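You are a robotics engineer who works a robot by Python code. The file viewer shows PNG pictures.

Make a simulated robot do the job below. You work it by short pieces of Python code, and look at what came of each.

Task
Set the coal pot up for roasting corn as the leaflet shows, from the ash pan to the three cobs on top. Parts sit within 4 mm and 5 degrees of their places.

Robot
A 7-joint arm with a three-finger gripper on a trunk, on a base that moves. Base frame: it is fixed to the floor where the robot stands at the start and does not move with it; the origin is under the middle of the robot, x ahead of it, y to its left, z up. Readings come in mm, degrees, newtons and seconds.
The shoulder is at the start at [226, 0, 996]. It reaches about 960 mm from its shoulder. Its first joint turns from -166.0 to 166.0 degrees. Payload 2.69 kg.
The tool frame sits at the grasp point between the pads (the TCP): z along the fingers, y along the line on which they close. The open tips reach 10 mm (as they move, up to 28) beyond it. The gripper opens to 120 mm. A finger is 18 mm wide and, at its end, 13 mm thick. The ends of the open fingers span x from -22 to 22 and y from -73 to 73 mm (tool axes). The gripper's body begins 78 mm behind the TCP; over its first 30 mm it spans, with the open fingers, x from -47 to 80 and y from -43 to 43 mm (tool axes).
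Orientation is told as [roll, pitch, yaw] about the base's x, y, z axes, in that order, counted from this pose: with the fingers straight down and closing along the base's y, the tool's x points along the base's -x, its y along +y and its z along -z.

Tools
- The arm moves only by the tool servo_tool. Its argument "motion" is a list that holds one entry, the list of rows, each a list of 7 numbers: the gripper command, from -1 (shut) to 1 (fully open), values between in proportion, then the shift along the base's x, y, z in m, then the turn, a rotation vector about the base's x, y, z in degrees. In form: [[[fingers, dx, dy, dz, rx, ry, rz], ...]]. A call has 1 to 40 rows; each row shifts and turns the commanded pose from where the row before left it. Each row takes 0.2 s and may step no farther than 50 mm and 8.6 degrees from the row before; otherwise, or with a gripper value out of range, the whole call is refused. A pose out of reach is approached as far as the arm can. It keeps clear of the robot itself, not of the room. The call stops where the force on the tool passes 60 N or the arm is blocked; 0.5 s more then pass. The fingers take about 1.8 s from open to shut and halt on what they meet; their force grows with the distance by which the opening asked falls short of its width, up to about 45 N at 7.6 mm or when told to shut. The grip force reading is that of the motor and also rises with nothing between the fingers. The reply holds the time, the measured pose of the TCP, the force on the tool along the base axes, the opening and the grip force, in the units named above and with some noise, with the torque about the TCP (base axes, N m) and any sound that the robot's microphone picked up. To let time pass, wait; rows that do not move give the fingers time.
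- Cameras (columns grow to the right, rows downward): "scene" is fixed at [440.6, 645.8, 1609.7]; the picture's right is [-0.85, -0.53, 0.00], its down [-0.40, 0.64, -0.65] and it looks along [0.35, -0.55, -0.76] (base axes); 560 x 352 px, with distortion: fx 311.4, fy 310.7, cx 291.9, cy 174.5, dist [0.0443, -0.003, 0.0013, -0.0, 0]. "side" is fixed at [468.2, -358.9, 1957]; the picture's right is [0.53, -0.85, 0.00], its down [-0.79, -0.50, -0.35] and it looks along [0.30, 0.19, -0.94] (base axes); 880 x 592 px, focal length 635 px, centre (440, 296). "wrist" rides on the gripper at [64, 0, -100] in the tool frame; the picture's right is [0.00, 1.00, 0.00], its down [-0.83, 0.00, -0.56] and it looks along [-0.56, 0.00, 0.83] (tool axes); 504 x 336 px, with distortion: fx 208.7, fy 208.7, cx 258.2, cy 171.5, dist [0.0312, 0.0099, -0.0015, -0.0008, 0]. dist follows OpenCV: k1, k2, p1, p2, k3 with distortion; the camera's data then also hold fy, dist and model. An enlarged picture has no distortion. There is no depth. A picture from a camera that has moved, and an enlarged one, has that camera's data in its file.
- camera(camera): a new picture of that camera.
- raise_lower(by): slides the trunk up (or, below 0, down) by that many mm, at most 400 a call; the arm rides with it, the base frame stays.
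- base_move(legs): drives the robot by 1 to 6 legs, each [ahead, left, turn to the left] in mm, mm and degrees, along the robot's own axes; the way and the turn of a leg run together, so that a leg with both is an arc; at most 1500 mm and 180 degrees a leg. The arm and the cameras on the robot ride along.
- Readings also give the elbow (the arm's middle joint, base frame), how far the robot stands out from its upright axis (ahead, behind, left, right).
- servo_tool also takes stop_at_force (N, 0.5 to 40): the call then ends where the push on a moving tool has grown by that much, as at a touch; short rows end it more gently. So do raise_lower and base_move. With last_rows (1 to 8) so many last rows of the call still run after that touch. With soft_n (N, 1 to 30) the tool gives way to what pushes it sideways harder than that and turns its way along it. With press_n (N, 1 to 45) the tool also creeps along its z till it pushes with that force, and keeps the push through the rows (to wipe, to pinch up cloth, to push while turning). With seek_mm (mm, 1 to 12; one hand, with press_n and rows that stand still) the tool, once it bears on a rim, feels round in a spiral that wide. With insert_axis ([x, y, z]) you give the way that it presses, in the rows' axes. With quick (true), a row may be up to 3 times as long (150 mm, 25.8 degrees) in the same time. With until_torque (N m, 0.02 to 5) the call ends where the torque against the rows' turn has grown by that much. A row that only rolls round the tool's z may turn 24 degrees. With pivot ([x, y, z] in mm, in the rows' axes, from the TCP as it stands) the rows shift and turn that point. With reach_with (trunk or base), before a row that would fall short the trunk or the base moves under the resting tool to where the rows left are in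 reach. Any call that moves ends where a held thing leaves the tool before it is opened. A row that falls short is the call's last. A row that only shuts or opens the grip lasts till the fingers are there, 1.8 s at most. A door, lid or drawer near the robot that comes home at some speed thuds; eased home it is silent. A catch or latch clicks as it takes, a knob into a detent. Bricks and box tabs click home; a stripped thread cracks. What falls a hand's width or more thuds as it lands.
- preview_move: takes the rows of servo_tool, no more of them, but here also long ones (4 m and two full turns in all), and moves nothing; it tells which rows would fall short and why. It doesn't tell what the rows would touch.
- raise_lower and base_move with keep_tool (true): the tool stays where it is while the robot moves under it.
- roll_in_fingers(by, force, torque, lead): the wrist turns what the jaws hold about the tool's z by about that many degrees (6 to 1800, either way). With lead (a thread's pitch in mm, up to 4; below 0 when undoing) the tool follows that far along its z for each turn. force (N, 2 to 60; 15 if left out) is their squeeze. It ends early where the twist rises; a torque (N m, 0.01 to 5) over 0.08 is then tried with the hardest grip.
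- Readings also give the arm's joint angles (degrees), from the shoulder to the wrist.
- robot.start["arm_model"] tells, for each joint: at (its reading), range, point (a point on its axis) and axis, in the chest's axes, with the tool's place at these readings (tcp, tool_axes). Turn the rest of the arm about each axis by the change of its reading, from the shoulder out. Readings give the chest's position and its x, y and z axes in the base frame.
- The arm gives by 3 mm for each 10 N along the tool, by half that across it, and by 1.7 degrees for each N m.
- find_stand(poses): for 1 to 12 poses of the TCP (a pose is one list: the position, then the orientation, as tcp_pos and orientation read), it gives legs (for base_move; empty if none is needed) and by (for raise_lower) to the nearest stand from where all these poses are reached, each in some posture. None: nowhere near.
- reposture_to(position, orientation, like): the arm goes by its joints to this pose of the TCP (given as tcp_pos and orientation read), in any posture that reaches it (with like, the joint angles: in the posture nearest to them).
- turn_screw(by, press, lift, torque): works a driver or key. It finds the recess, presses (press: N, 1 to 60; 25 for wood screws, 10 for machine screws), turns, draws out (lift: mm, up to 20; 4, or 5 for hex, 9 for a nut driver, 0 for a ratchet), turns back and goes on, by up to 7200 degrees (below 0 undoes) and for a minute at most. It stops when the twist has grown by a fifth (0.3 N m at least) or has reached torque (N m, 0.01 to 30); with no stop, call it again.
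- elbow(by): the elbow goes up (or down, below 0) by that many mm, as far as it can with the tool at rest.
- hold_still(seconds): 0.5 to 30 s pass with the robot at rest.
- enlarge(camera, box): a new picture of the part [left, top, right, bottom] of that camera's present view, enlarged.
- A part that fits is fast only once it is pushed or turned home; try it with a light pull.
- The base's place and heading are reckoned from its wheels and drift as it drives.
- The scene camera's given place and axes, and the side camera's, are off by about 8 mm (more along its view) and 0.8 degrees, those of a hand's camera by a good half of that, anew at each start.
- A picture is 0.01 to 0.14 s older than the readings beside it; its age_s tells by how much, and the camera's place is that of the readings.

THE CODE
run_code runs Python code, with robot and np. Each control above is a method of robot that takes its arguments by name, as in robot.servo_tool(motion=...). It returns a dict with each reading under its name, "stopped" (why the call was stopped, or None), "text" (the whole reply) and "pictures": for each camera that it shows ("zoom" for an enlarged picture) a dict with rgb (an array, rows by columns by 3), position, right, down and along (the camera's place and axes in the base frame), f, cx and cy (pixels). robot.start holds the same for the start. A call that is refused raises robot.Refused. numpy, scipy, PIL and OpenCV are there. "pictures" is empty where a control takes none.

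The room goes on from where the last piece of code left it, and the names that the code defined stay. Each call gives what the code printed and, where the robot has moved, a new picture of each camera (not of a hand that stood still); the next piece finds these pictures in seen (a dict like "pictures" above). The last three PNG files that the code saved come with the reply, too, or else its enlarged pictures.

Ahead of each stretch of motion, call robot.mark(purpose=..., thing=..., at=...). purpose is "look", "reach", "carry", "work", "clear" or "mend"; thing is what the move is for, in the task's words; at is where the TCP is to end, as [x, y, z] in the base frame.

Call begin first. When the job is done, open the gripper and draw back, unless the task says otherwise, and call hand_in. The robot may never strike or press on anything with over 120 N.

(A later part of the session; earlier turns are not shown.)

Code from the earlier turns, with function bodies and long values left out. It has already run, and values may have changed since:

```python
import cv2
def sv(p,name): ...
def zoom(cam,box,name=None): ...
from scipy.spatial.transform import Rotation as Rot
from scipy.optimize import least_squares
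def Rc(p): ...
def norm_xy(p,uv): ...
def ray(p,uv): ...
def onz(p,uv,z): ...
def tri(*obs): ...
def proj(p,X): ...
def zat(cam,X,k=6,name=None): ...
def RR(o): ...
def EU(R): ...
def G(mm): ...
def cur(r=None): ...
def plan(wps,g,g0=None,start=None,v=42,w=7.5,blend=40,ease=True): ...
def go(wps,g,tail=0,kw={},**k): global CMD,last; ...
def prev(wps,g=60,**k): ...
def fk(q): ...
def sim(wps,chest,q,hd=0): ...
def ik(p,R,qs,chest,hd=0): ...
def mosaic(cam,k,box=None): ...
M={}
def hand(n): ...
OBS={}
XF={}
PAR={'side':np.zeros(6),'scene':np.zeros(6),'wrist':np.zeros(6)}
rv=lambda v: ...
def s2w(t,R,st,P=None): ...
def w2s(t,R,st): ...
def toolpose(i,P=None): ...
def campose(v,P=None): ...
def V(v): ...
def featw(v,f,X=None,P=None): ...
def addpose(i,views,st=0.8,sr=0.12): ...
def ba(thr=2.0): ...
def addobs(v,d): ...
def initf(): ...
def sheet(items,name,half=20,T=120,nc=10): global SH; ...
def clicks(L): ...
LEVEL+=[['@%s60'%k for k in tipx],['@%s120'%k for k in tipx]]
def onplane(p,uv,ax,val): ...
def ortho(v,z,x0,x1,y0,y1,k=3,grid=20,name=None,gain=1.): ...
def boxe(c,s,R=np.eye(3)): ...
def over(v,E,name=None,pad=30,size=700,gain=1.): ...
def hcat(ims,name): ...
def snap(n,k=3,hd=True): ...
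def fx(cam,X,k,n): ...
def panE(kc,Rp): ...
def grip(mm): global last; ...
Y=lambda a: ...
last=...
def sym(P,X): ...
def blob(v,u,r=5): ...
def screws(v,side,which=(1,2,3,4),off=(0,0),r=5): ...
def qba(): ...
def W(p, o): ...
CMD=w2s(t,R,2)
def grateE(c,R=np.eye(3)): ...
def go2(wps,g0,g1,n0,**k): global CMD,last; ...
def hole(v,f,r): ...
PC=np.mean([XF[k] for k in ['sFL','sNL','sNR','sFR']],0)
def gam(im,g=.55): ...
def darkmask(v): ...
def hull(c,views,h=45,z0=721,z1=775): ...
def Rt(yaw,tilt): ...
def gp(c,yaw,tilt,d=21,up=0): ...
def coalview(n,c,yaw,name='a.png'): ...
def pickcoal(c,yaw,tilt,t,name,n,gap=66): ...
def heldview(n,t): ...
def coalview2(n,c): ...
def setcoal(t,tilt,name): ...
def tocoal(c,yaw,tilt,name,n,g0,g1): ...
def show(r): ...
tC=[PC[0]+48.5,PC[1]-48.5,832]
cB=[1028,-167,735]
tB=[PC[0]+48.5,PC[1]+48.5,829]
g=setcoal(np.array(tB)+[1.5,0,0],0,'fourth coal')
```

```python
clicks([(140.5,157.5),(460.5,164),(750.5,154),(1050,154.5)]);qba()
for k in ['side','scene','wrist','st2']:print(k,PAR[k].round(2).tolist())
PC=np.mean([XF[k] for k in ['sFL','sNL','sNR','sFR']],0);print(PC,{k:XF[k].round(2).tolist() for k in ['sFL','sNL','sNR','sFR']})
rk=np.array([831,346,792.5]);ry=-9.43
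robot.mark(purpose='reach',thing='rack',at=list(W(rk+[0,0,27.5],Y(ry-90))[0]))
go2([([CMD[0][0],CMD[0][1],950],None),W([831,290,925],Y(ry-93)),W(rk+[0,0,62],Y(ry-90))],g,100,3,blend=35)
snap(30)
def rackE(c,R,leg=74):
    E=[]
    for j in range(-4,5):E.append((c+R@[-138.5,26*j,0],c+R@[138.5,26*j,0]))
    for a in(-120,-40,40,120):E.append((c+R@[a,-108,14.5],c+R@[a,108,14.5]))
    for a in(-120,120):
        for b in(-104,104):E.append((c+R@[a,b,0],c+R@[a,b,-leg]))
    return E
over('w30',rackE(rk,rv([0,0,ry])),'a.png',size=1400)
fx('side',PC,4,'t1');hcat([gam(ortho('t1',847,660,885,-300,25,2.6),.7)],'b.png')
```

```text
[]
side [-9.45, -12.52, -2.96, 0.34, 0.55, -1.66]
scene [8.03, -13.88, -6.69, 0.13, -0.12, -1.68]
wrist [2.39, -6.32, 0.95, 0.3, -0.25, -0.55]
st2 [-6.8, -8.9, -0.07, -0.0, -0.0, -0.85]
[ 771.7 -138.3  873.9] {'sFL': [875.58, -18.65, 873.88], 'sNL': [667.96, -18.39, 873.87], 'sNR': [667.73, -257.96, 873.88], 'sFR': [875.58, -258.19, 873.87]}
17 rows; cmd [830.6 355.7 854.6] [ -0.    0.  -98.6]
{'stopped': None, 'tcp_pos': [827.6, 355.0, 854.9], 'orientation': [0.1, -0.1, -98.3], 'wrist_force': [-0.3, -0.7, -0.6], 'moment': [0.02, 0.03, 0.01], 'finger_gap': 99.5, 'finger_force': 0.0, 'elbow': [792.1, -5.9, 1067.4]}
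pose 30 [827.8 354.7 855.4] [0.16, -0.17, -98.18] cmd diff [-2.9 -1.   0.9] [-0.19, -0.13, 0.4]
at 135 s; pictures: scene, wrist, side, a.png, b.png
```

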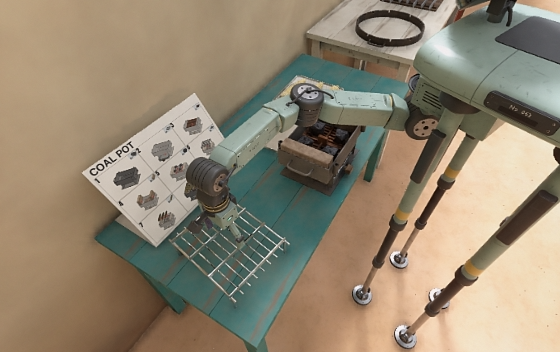

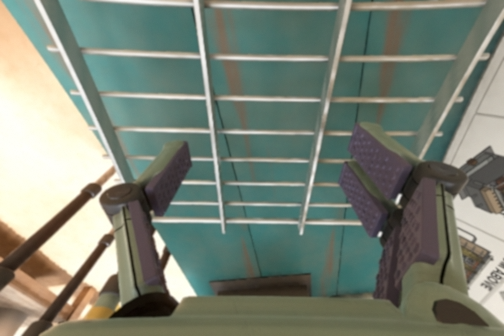

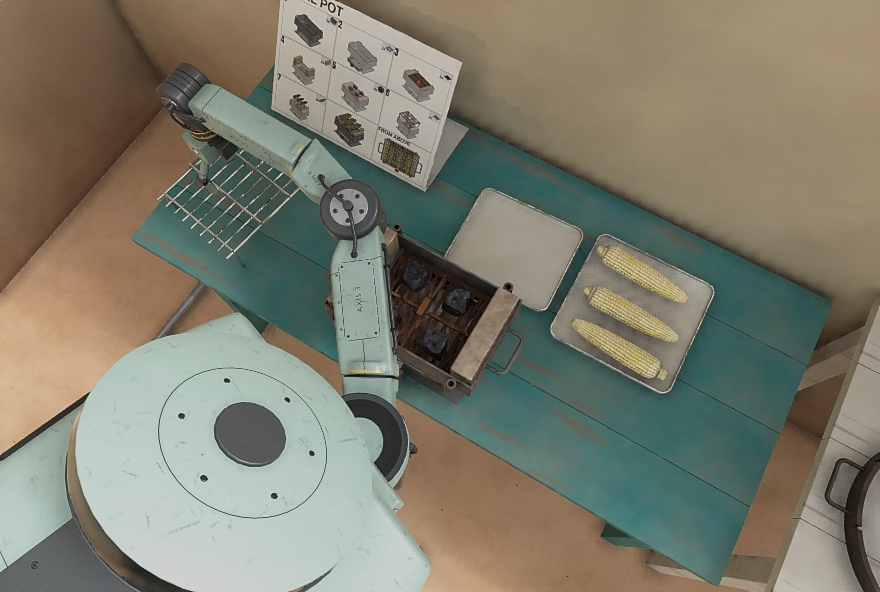

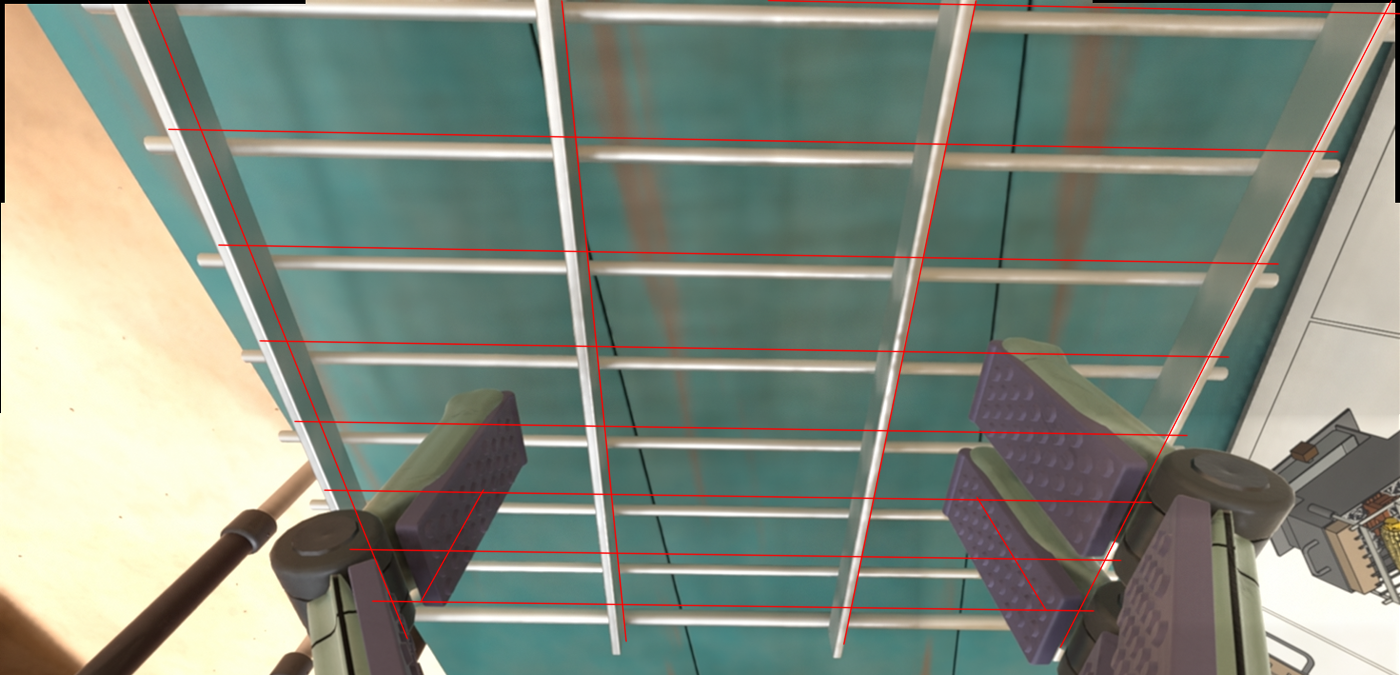

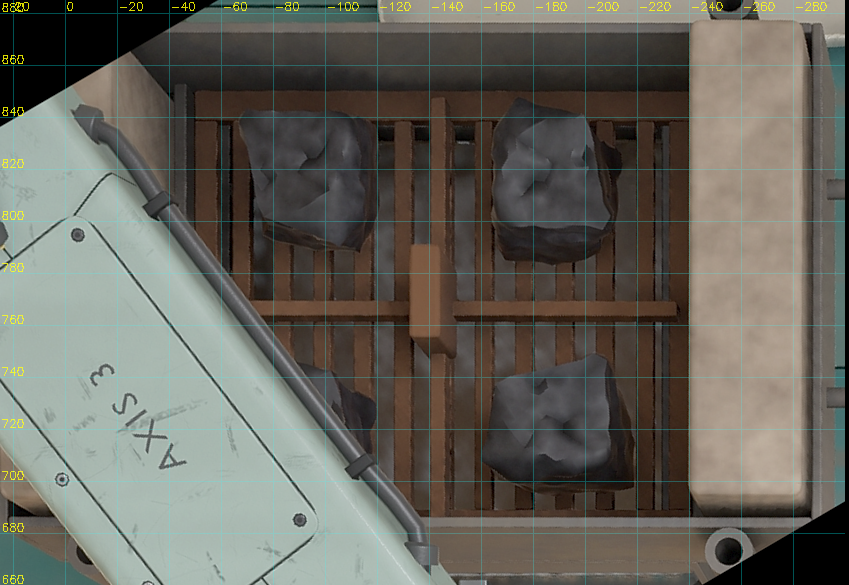

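```python
s=1471/1400
pts={(-138.5,78,0):(147,144),(-138.5,52,0):(200,260),(-138.5,26,0):(244,356),(-138.5,0,0):(281,436),(-138.5,-26,0):(313,504),(138.5,78,0):(1335,168),(138.5,52,0):(1274,281),(138.5,26,0):(1224,374),(-40,-108,14.5):(616,654),(40,-108,14.5):(837,657)}
def pnp(obs,c0,R0_,sr=1.0):
    def f(x):
        R=rv(x[3:])@R0_;r=[x[3:5]/sr]
        for v,d in obs.items():r.append((proj(V(v),c0+x[:3]+np.array(list(d))@R.T)-np.array(list(d.values()))).ravel())
        return np.concatenate(r)
    q=least_squares(f,np.zeros(6));print('res',q.fun[2:].round(1));return c0+q.x[:3],rv(q.x[3:])@R0_
c,R=pnp({'w30':{k:np.array(u)*s for k,u in pts.items()}},rk,rv([0,0,ry]),.1);print(c,Rot.from_matrix(R).as_euler('xyz',degrees=True).round(2).tolist())
print(toolpose('30')[0],EU(toolpose('30')[1]))
over('w30',rackE(c,R),'a.png',size=1400)
sheet([(v,'@t%d'%i) for v in ['hscene30','hside30'] for i in (1,2,3,4)],'b.png',half=20,T=150,nc=8);hcat([M['hside30']['rgb'],M['hscene30']['rgb']],'c.png')
```

```text
res [ -1.2  -1.7   2.1  -2.4   3.9  -4.5   5.   -6.5   5.1  -8.6  -1.6  -3.4  -4.   -5.8  -5.8  -8.3   9.9  29.6 -12.3  28.3]
[823.8 318.4 793.3] [2.53, 0.29, -9.45]
[828.1 345.1 855.4] [  0.2  -0.2 -99. ]
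at 135 s; pictures: a.png, b.png, c.png
```

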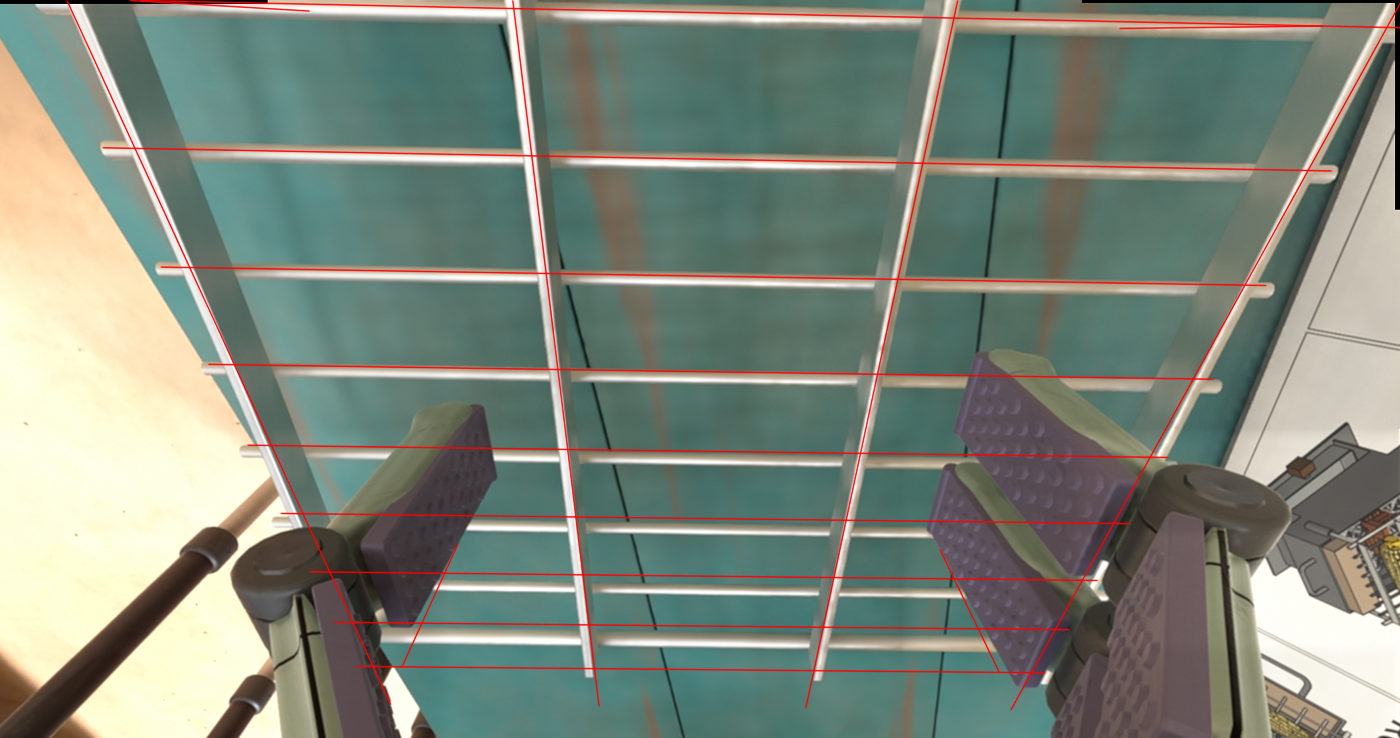

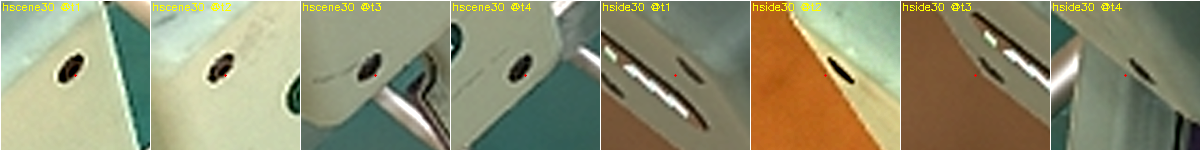

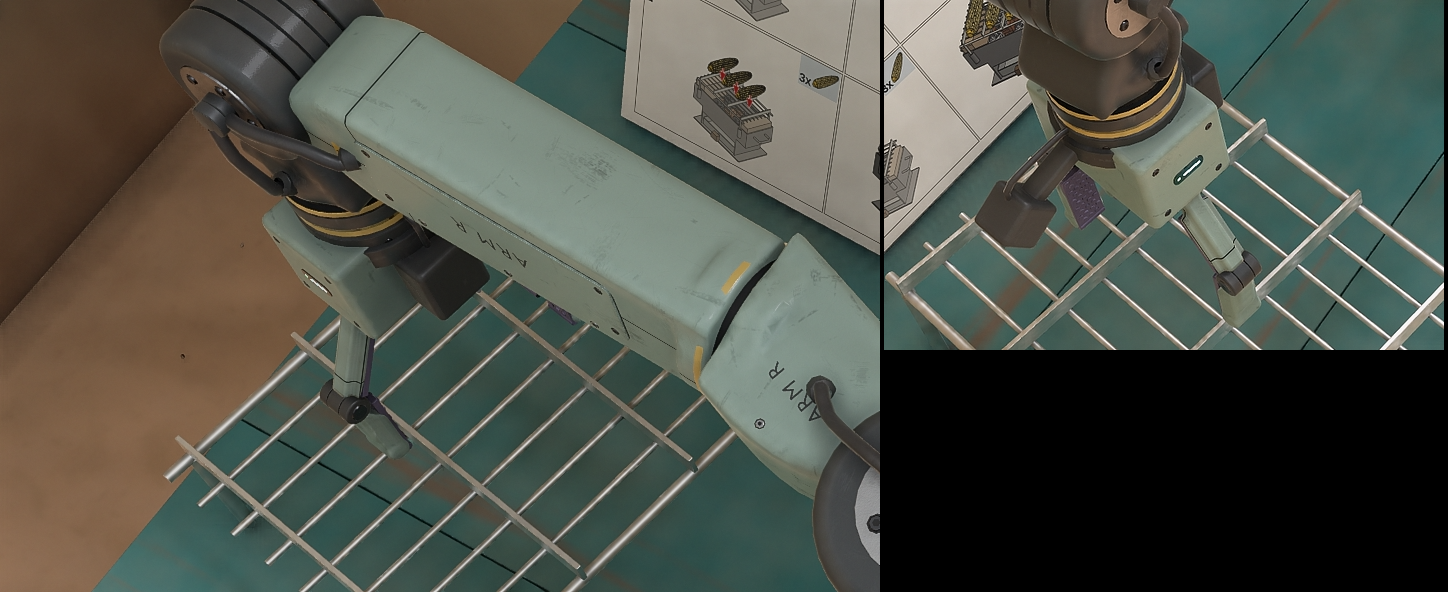

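```python
clicks([(71,68),(221,68),(370,67),(520,68),(692,71),(841,71),(991,71),(1141,72)])
pts2={(k[0],k[1]-26 if k[2]==0 else k[1],k[2]):np.array(u)*s for k,u in pts.items()}
qba()
for k in ['side','scene','wrist','st2','p30']:print(k,PAR[k].round(2).tolist())
c,R=pnp({'w30':pts2},rk,rv([0,0,ry]),.1);print(c,Rot.from_matrix(R).as_euler('xyz',degrees=True).round(2).tolist())
t30,R30=toolpose('30');print(t30,EU(R30).round(2).tolist(),'rack in tool',R30.T@(c-t30))
E=rackE(c,R);hcat([over('rs',E,size=650),over('rc',E,size=650)],'a.png')
```

```text
[]
side [-9.53, -13.4, -2.33, 0.38, 0.55, -1.63]
scene [7.72, -13.5, -6.25, 0.13, -0.12, -1.66]
wrist [2.4, -6.39, 0.92, 0.29, -0.26, -0.58]
st2 [-6.6, -8.82, -0.07, -0.0, -0.0, -0.87]
p30 [0.74, -0.4, -0.22, 0.02, 0.02, 0.0]
res [ 0.9  0.3  0.6  0.1 -0.  -0.5 -0.6 -0.4 -1.6 -0.2 -0.4  0.4  0.2 -0.7  0.2 -1.2  1.   1.2 -0.7  1.3]
[828.9 343.2 796.6] [0.16, -0.01, -9.48]
[829.3 344.7 855.2] [0.13, -0.15, -99.05] rack in tool [-1.4 -0.3 58.5]
at 135 s; pictures: a.png
```

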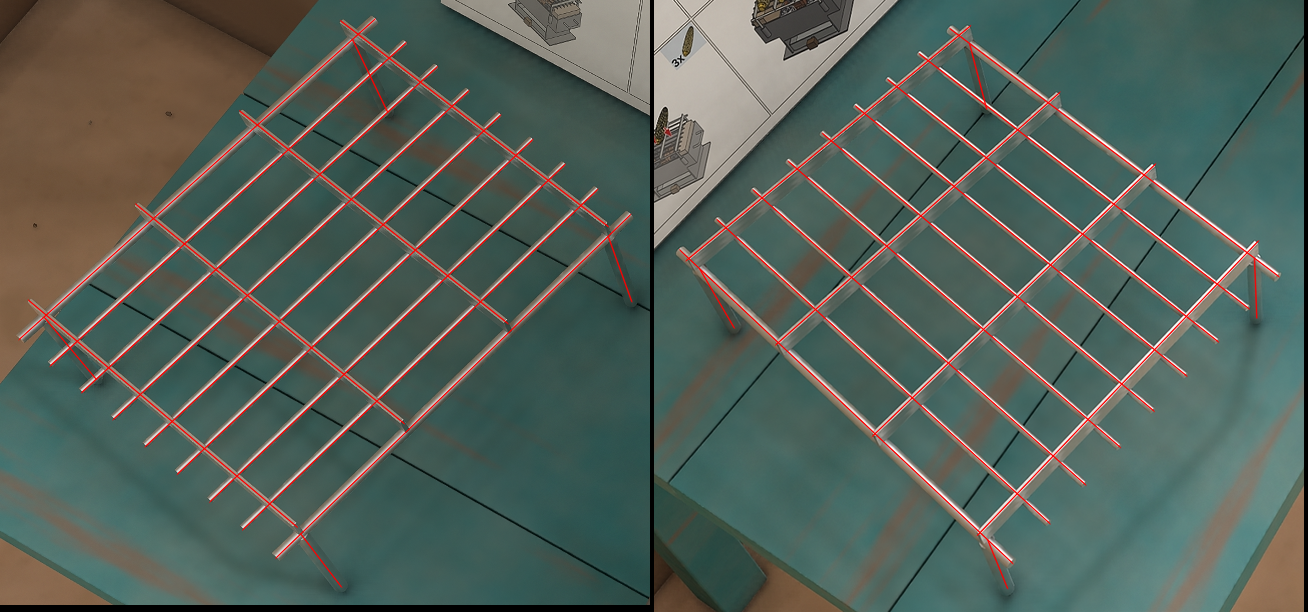

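```python
names={}
for i,(k,u) in enumerate(pts2.items()):
    f='r%d'%i;names[f]=k;XF[f]=c+R@np.array(k);OBS['w30',f]=tuple(u)
sheet([(v,f) for v in ['rs','rc'] for f in names],'a.png',half=14,T=140,nc=10)
```

```text
at 135 s; pictures: a.png
```

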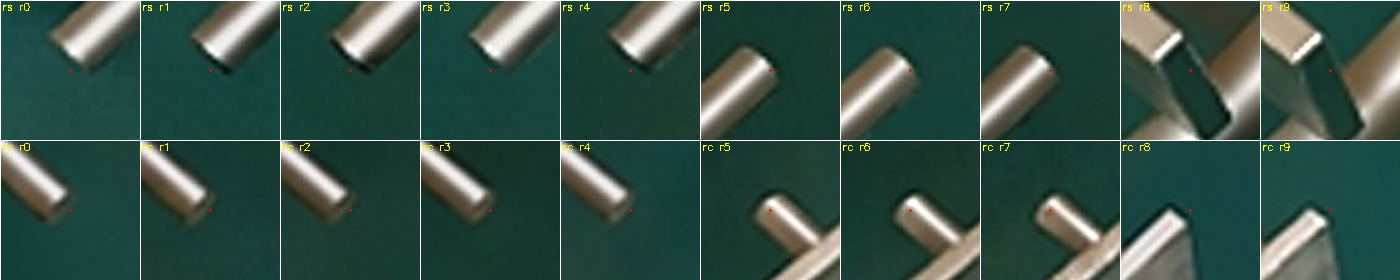

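```python
clicks([(68,54),(211,54),(349,54),(490,54),(630,53),(758,66),(899,65),(1039,64),(1171,49),(1310,50),(58,208),(200,208),(338,207),(480,207),(619,207),(768,210),(908,210),(1049,210),(1179,215),(1319,215)])
LEVEL.append(['r%d'%i for i in range(8)]);LEVEL.append(['r8','r9']);qba()
for k in ['side','scene','wrist','st2','p30']:print(k,PAR[k].round(2).tolist())
A=np.array(list(names.values()),float);B=np.array([XF[f] for f in names]);Rr=Rot.align_vectors(B-B.mean(0),A-A.mean(0))[0];rk=B.mean(0)-Rr.apply(A.mean(0));print(rk,Rr.as_euler('xyz',degrees=True).round(2).tolist());print(Rr.inv().apply(B-rk))
t30,R30=toolpose('30');print(t30,EU(R30).round(2).tolist(),'rack in tool',R30.T@(rk-t30))
PC=np.mean([XF[k] for k in ['sFL','sNL','sNR','sFR']],0);print(PC)
p=V('w30');p.update(position=R30.T@(p['position']-t30),right=R30.T@p['right'],down=R30.T@p['down'],along=R30.T@p['along'])
print('tips',onplane(p,(993*s,342*s),0,21.8),onplane(p,(515*s,393*s),0,8.8),onplane(p,(993*s,342*s),1,49.8))
```

```text
[]
side [-9.0, -13.1, -2.18, 0.36, 0.58, -1.64]
scene [8.18, -13.46, -6.64, 0.11, -0.11, -1.67]
wrist [2.5, -6.32, 0.93, 0.31, -0.28, -0.56]
st2 [-6.58, -8.8, -0.08, -0.0, -0.0, -0.88]
p30 [0.81, -0.38, -0.24, 0.04, 0.02, -0.0]
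[829.2 343.7 797.3] [0.08, -0.01, -9.5]
[[-138.1   51.8    0. ]
 [-138.1   25.8    0. ]
 [-138.    -0.2    0.1]
 [-138.   -26.2    0. ]
 [-137.8  -52.1   -0. ]
 [ 137.8   51.7    0. ]
 [ 137.8   25.6    0. ]
 [ 137.7   -0.4    0.1]
 [ -40.2 -107.    14.4]
 [  39.8 -107.    14.4]]
[829.4 344.7 855.1] [0.13, -0.13, -99.06] rack in tool [-0.9 -0.1 57.8]
[ 771.8 -138.1  873.8]
tips [21.8 50.1 17.4] [  8.8 -49.7  18. ] [22.1 49.8 16.7]
at 135 s; pictures: none, as the robot has not moved
```

```python
ry=-9.5
go([W([rk[0]+1.3,rk[1]+.7,823.2],Y(ry-90.15))],93,v=20)
snap(31);t,R=toolpose('31');print('rack in tool',R.T@(rk-t),EU(R))
over('w31',rackE(rk,rv([0,0,ry]),78),'a.png',size=1100)
```

```text
4 rows; cmd [829.7 354.  823.3] [ -0.    0.  -98.8]
{'stopped': None, 'tcp_pos': [829.1, 354.5, 823.3], 'orientation': [0.1, -0.2, -98.5], 'wrist_force': [-0.5, 0.5, 0.3], 'moment': [0.04, 0.0, 0.05], 'finger_gap': 92.6, 'finger_force': 0.0, 'elbow': [797.8, -4.2, 1052.2]}
pose 31 [828.8 354.6 822.6] [0.11, -0.1, -98.3] cmd diff [-0.9  0.6 -0.7] [-0.12, -0.1, 0.47]
rack in tool [-1.3 -0.2 25.2] [  0.1  -0.1 -99.2]
at 136 s; pictures: scene, wrist, side, a.png
```

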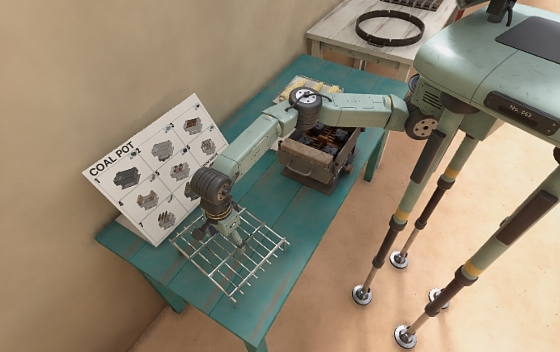

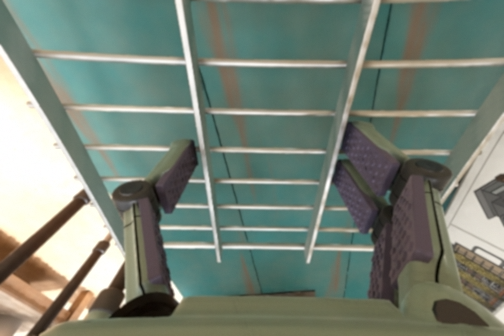

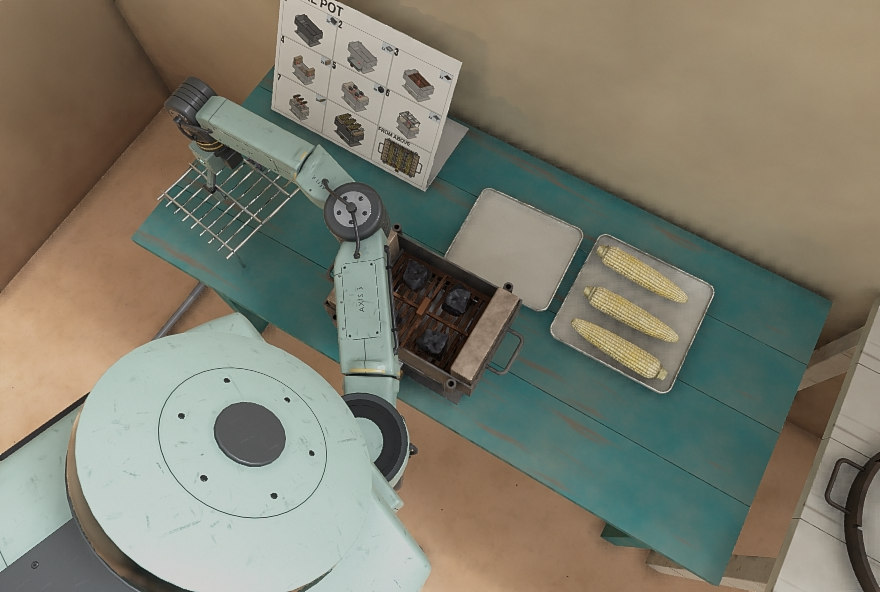

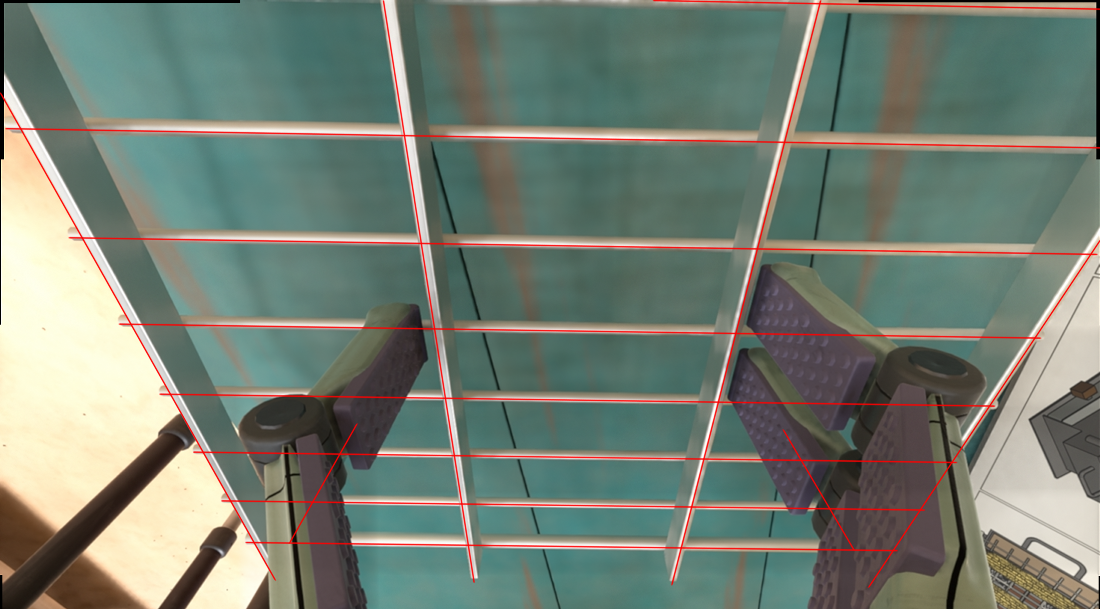

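```python
grip(0)
if 78<last['finger_gap']<86:
    robot.mark(purpose='carry',thing='rack',at=list(W([PC[0],PC[1],935],Y(-180))[0]))
    go([W([rk[0]-2,rk[1]-4,870],Y(ry-91))],0,v=25)
    snap(32);t,R=toolpose('32');t31,R31=toolpose('31');rT=R31.T@(rk-t31);RrT=RR(Y(-90)).T
    E=rackE(t+R@rT,R@RrT,78);fx('scene',t-[0,0,50],2.6,'t2');hcat([over('w32',E,size=900),over('t2',E,size=560)],'a.png')
```

```text
{'stopped': None, 'tcp_pos': [829.4, 354.3, 823.7], 'orientation': [0.2, -0.1, -98.7], 'wrist_force': [0.5, 0.2, 0.5], 'moment': [0.01, 0.05, 0.02], 'finger_gap': 83.3, 'finger_force': 44.0, 'elbow': [797.8, -4.2, 1052.2]}
  > mean force: [0.03, 0.09, 0.65]
4 rows; cmd [826.5 349.2 870.1] [ -0.    0.  -99.6]
{'stopped': None, 'tcp_pos': [824.0, 350.4, 870.0], 'orientation': [0.1, -0.3, -99.3], 'wrist_force': [0.2, -0.5, -7.1], 'moment': [0.0, -0.03, 0.02], 'finger_gap': 83.3, 'finger_force': 43.8, 'elbow': [791.1, -8.2, 1072.9]}
pose 32 [823.8 350.7 869.9] [0.07, -0.27, -99.17] cmd diff [-2.7  1.5 -0.2] [-0.28, -0.03, 0.45]
at 138 s; pictures: scene, wrist, side, a.png
```

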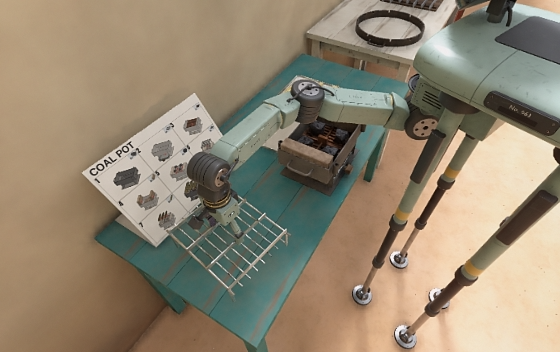

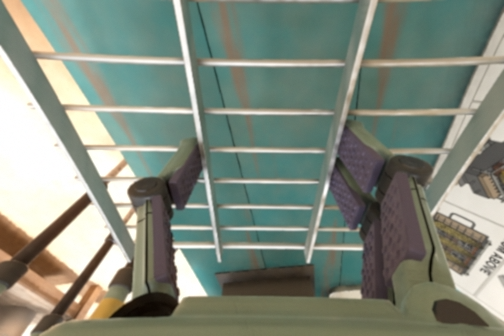

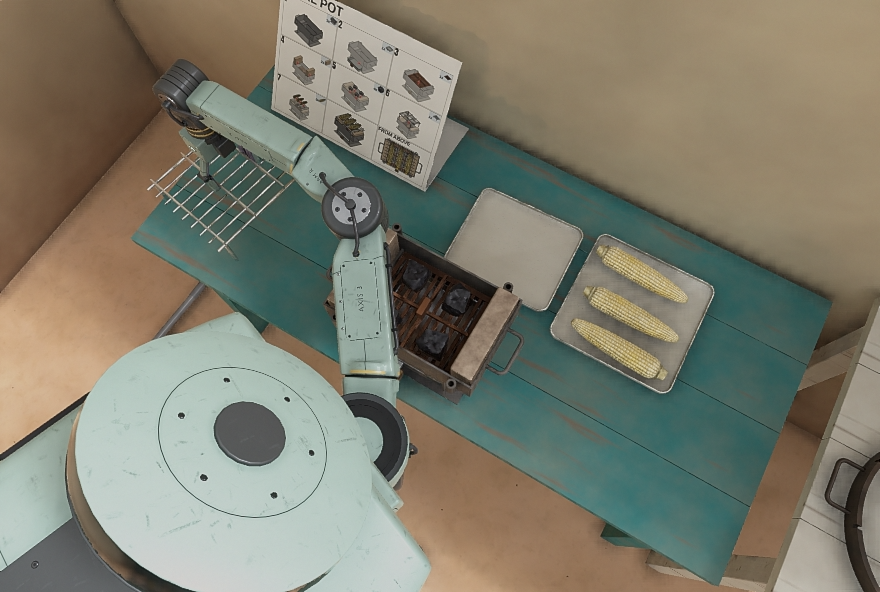

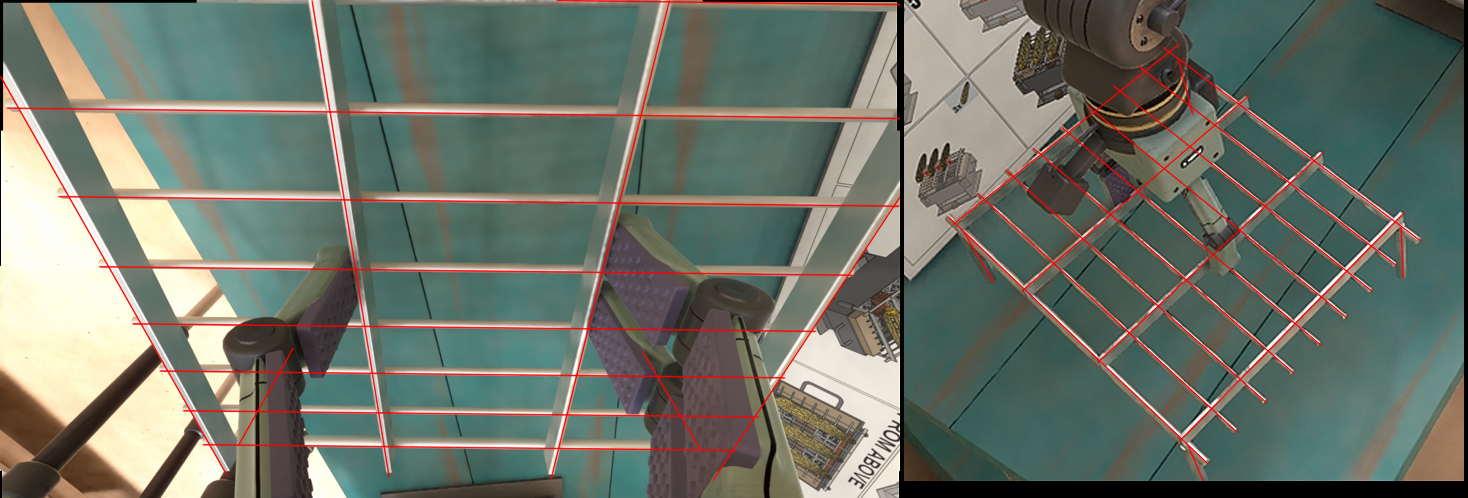

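```python
go2([W([820,290,1020],Y(-118)),W([PC[0]+.8,PC[1],1018],Y(-180.1)),W([PC[0]+.8,PC[1],987],Y(-180.1))],0,0,0,blend=50,v=34,w=6.5)
snap(33);t,R=toolpose('33');rT=np.array([-.8,0,25.5]);E=rackE(t+R@rT,R@RrT,78)
over('w33',E,'a.png',size=1200,pad=100)
SK=['sFL','sNL','sNR','sFR']
def sockets(name,E=None):
    rows=[]
    for cam,k in [('side',12),('scene',12)]:
        ims=[]
        for f in SK:
            fx(cam,XF[f]+[0,0,10],k,'t3');p=V('t3');u=proj(p,XF[f]+[0,0,8])[0];mm=p['f']/np.dot(XF[f]-p['position'],p['along']);sc=6/mm
            im=gam(cv2.warpAffine(p['rgb'],np.array([[sc,0,150-sc*u[0]],[0,sc,150-sc*u[1]]]),(300,300),flags=cv2.INTER_CUBIC),.7)
            for h in (0,5,10,15,20,30):
                w=(proj(p,XF[f]+[0,0,h])[0]-u)*sc+150;cv2.circle(im,(int(round(w[0])),int(round(w[1]))),1,(255,0,0),-1)
            ims.append(im)
        rows.append(np.hstack(ims))
    sv(np.vstack(rows),name)
sockets('b.png')
```

```text
21 rows; cmd [ 779.1 -129.3  987.1] [  -0.    -0.  -179.2]
{'stopped': None, 'tcp_pos': [778.2, -129.4, 985.7], 'orientation': [0.1, -0.1, -178.8], 'wrist_force': [0.3, -1.3, -6.3], 'moment': [0.01, 0.03, 0.02], 'finger_gap': 83.3, 'finger_force': 44.2, 'elbow': [709.7, -475.4, 1135.0]}
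pose 33 [ 778.3 -129.7  985.3] [0.13, -0.13, -178.68] cmd diff [-0.8 -0.4 -1.8] [-0.13, 0.12, 0.54]
at 143 s; pictures: scene, wrist, side, a.png, b.png
```

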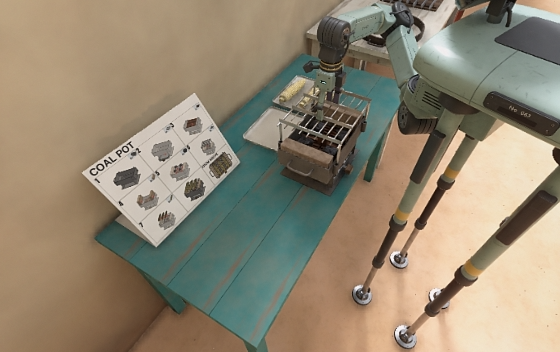

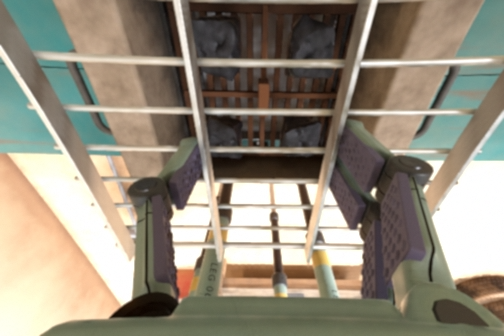

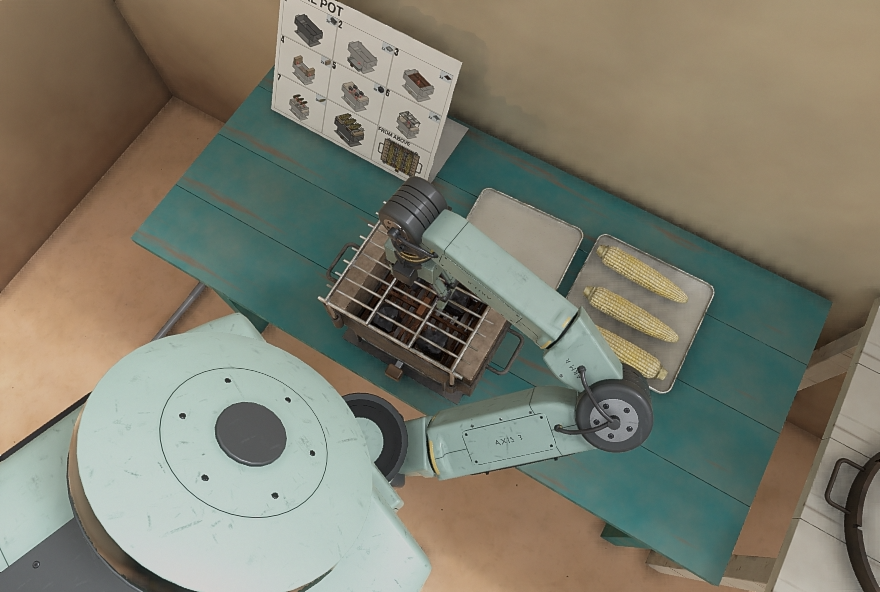

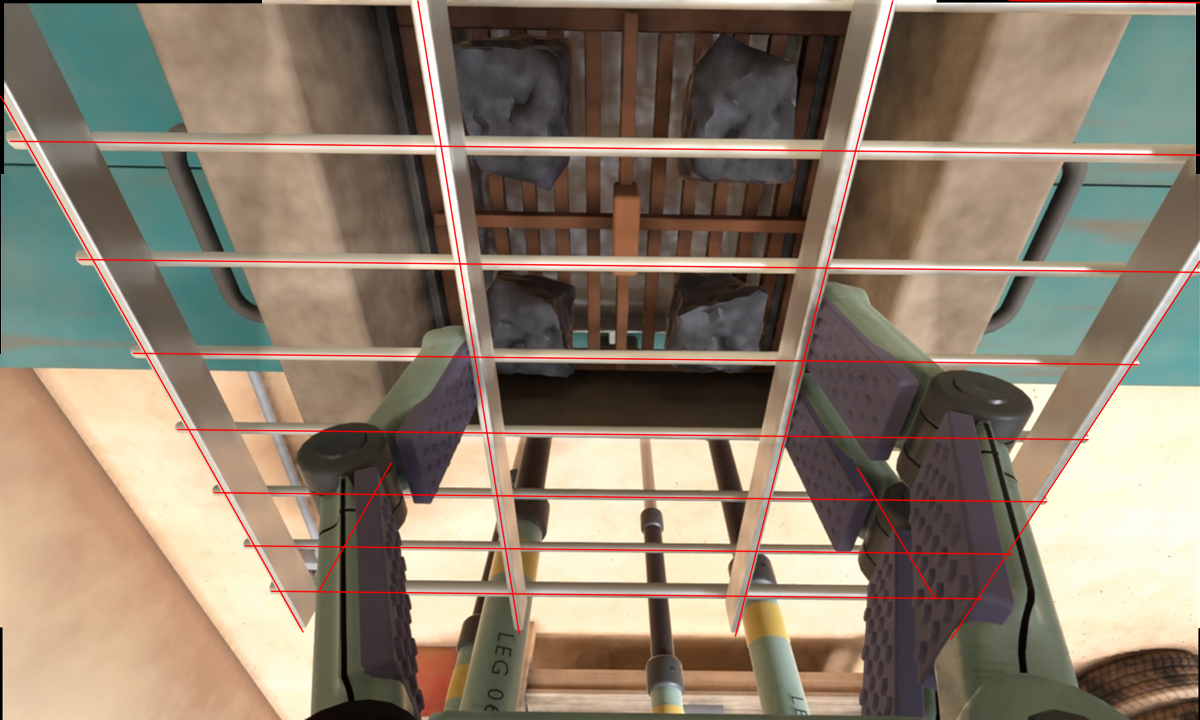

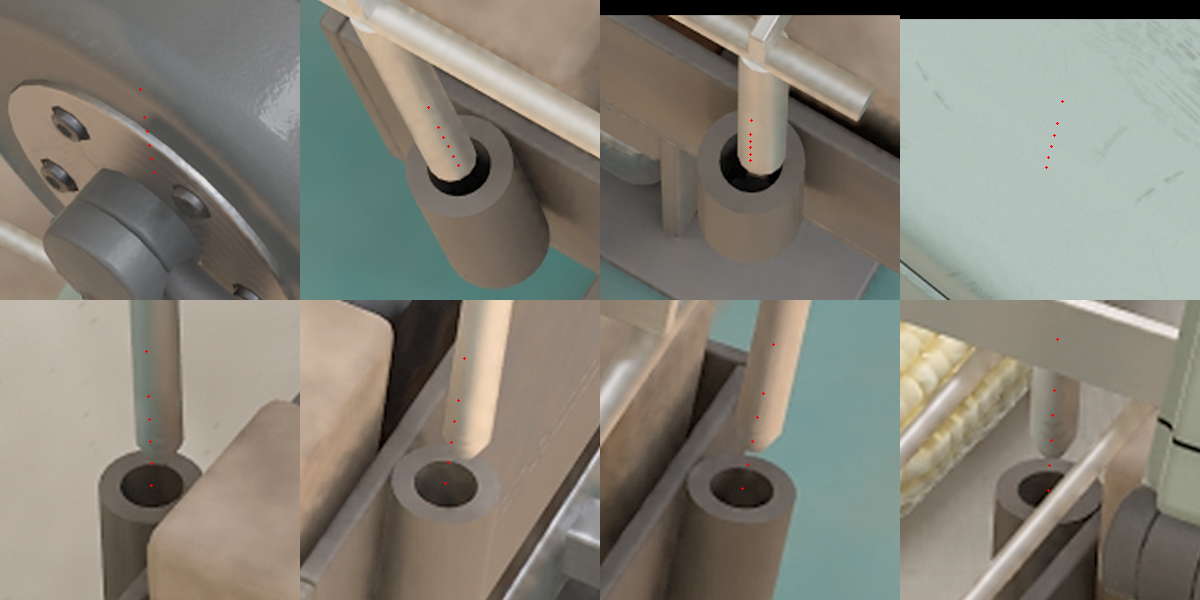

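```python
def solve_off(meas):
    A=[];b=[]
    for cam,f,m in meas:
        o_=V('side1' if cam=='side' else 'scene1')['position'];d=(XF[f]-o_)[:2];d/=np.linalg.norm(d);rt=np.array([d[1],-d[0]]);r=(XF[f]-PC)[:2]
        A.append([rt[0],rt[1],np.radians(1)*(-r[1]*rt[0]+r[0]*rt[1])]);b.append(m)
    x=np.linalg.lstsq(np.array(A),np.array(b),rcond=None)[0];print('offset',x.round(2).tolist(),'res',np.array(A)@x-b);return x
x=solve_off([('scene','sFL',1.5),('scene','sNL',2.75),('scene','sNR',1.65),('scene','sFR',.1),('side','sNL',-.9),('side','sNR',2)])
go([(CMD[0]+[-x[0],-x[1],-3],rv([0,0,-x[2]])@CMD[1])],0,v=3,ease=False)
sockets('b.png')
```

```text
offset [-1.24, -1.25, 0.45] res [ 0.6 -0.  -0.9  0.3  0.1 -0.3]
2 rows; cmd [ 780.4 -128.1  984.1] [  -0.    -0.  -179.7]
{'stopped': None, 'tcp_pos': [779.9, -129.6, 984.2], 'orientation': [0.2, -0.2, -179.3], 'wrist_force': [0.9, 0.0, -5.4], 'moment': [0.0, -0.01, 0.0], 'finger_gap': 83.3, 'finger_force': 43.5, 'elbow': [711.2, -472.9, 1133.5]}
at 144 s; pictures: scene, wrist, side, b.png
```

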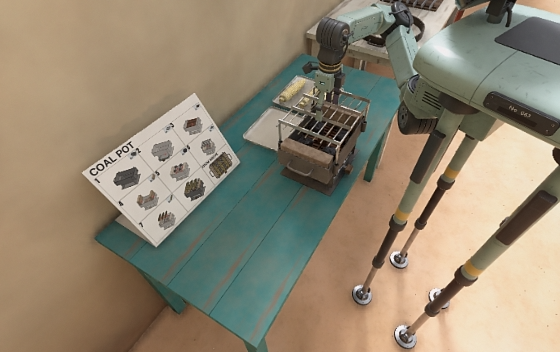

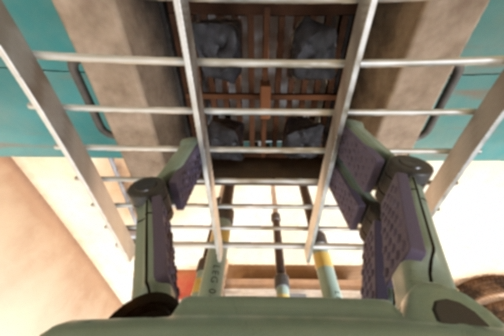

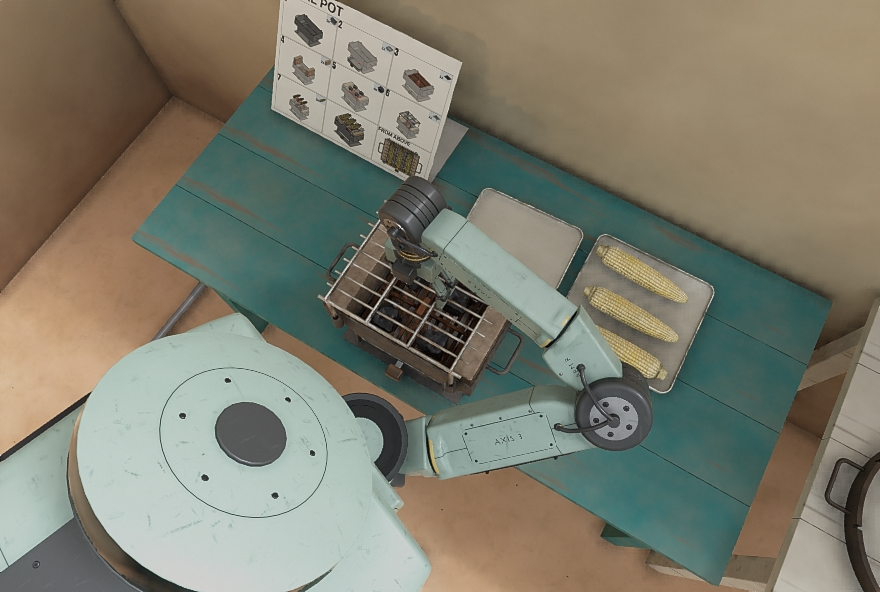

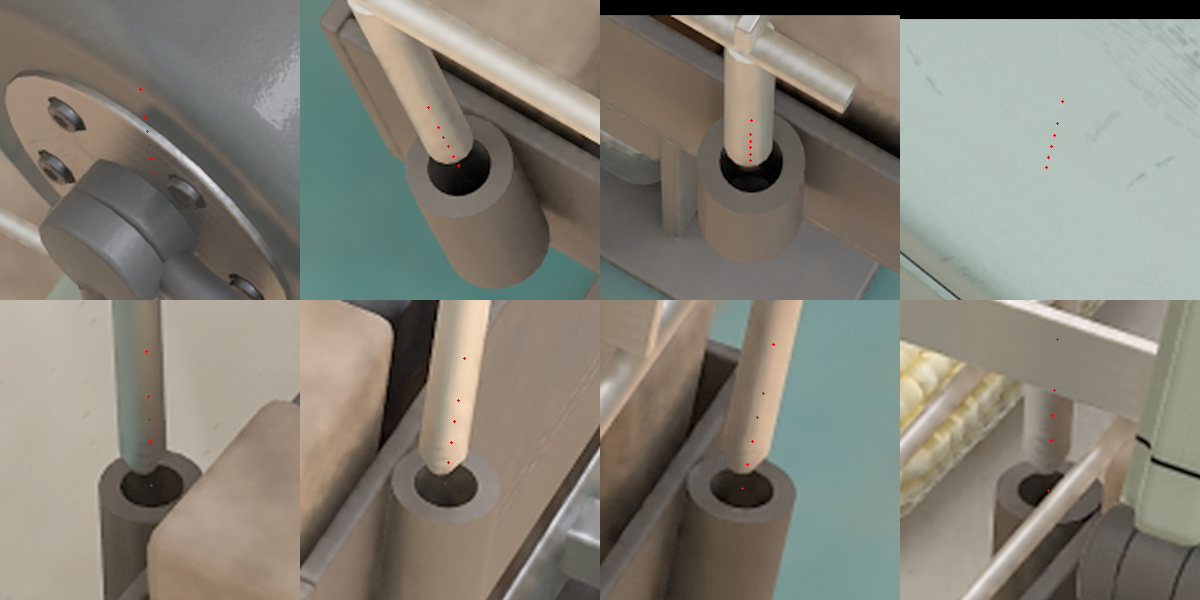

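```python
c0=CMD[0].copy();Rn=rv([0,0,.08])@CMD[1]
go([(c0+[-.7,-.3,-3],Rn),([c0[0]-.7,c0[1]-.3,922],Rn)],0,v=4,blend=1,ease=False,kw=dict(stop_at_force=9))
sockets('b.png')
```

```text
16 rows; cmd [ 779.7 -128.2  941.4] [   0.1   -0.1 -179.2]
{'stopped': "stopped in row 12: the force on the tool changed by as much as was asked; the commanded pose now lies on the row's line, as far along as the tool got", 'tcp_pos': [779.7, -128.2, 941.4], 'orientation': [0.1, -0.1, -179.2], 'wrist_force': [-0.2, -0.9, -6.5], 'moment': [-0.03, 0.02, -0.02], 'finger_gap': 83.3, 'finger_force': 43.9, 'elbow': [718.6, -479.6, 1115.8]}
at 147 s; pictures: scene, wrist, side, b.png
```

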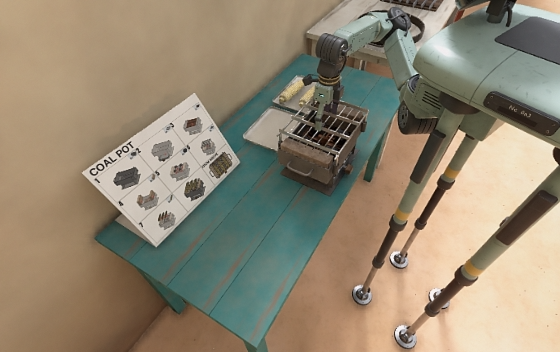

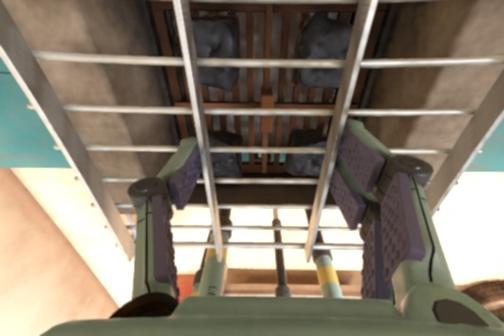

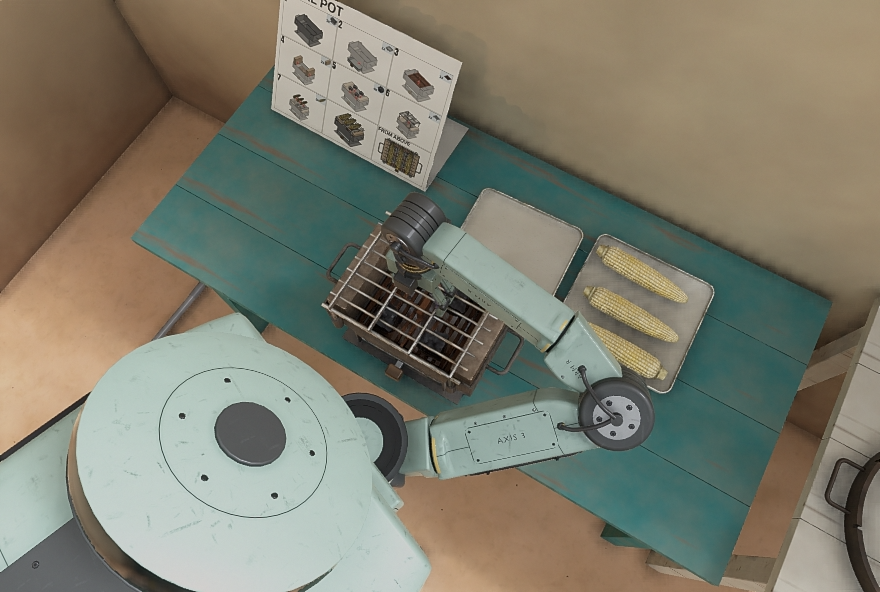

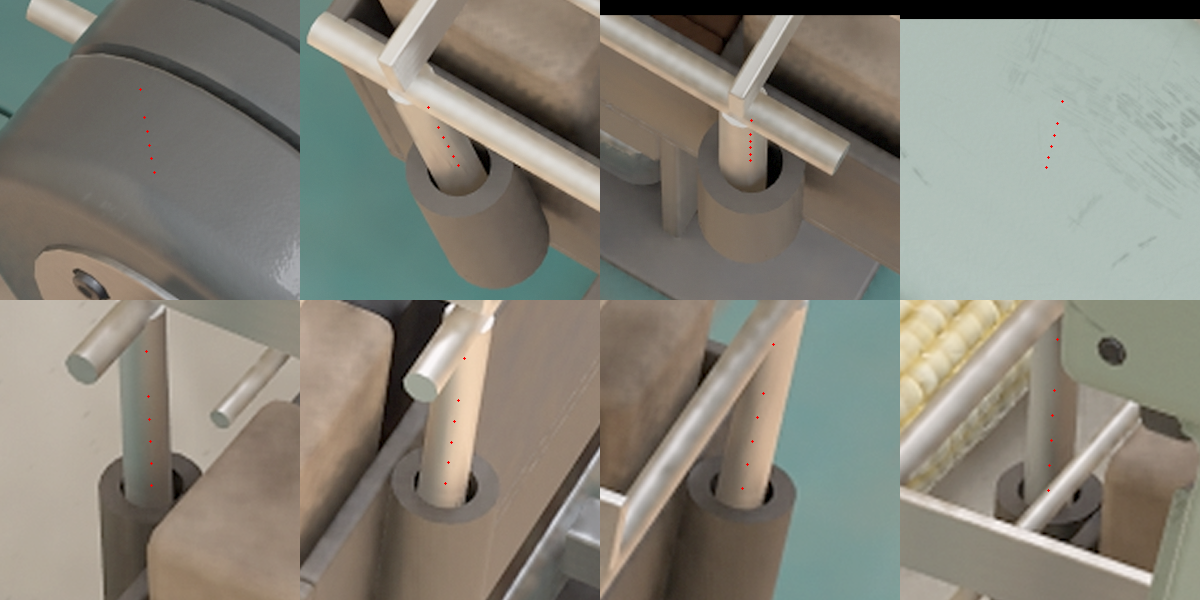

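```python
robot.mark(purpose='clear',thing='rack',at=[782,-135,985])
grip(96);snap(34);t,R=toolpose('34');E=rackE(t+R@rT,R@RrT,78)
fx('scene',PC,4,'t2');hcat([over('w34',E,size=800),over('t2',E,size=600,pad=60)],'b.png')
M['cs']=mosaic('side',5,[545,225,725,400]);fx('scene',[1005,-480,740],5,'cc')
hcat([ortho('cs',741,870,1150,-630,-340,2.5),ortho('cc',741,870,1150,-630,-340,2.5)],'a.png')
```

```text
{'stopped': None, 'tcp_pos': [778.2, -127.9, 941.5], 'orientation': [0.1, -0.1, -179.2], 'wrist_force': [-0.9, 0.3, -0.3], 'moment': [0.0, 0.03, -0.03], 'finger_gap': 95.5, 'finger_force': 0.0, 'elbow': [715.1, -478.1, 1117.0]}
  > mean force: [0.23, 0.06, -1.43]
pose 34 [ 778.2 -128.4  941.7] [0.1, -0.09, -179.15] cmd diff [-1.5 -0.2  0.3] [0.0, -0.01, 0.05]
at 147 s; pictures: scene, wrist, side, b.png, a.png
```

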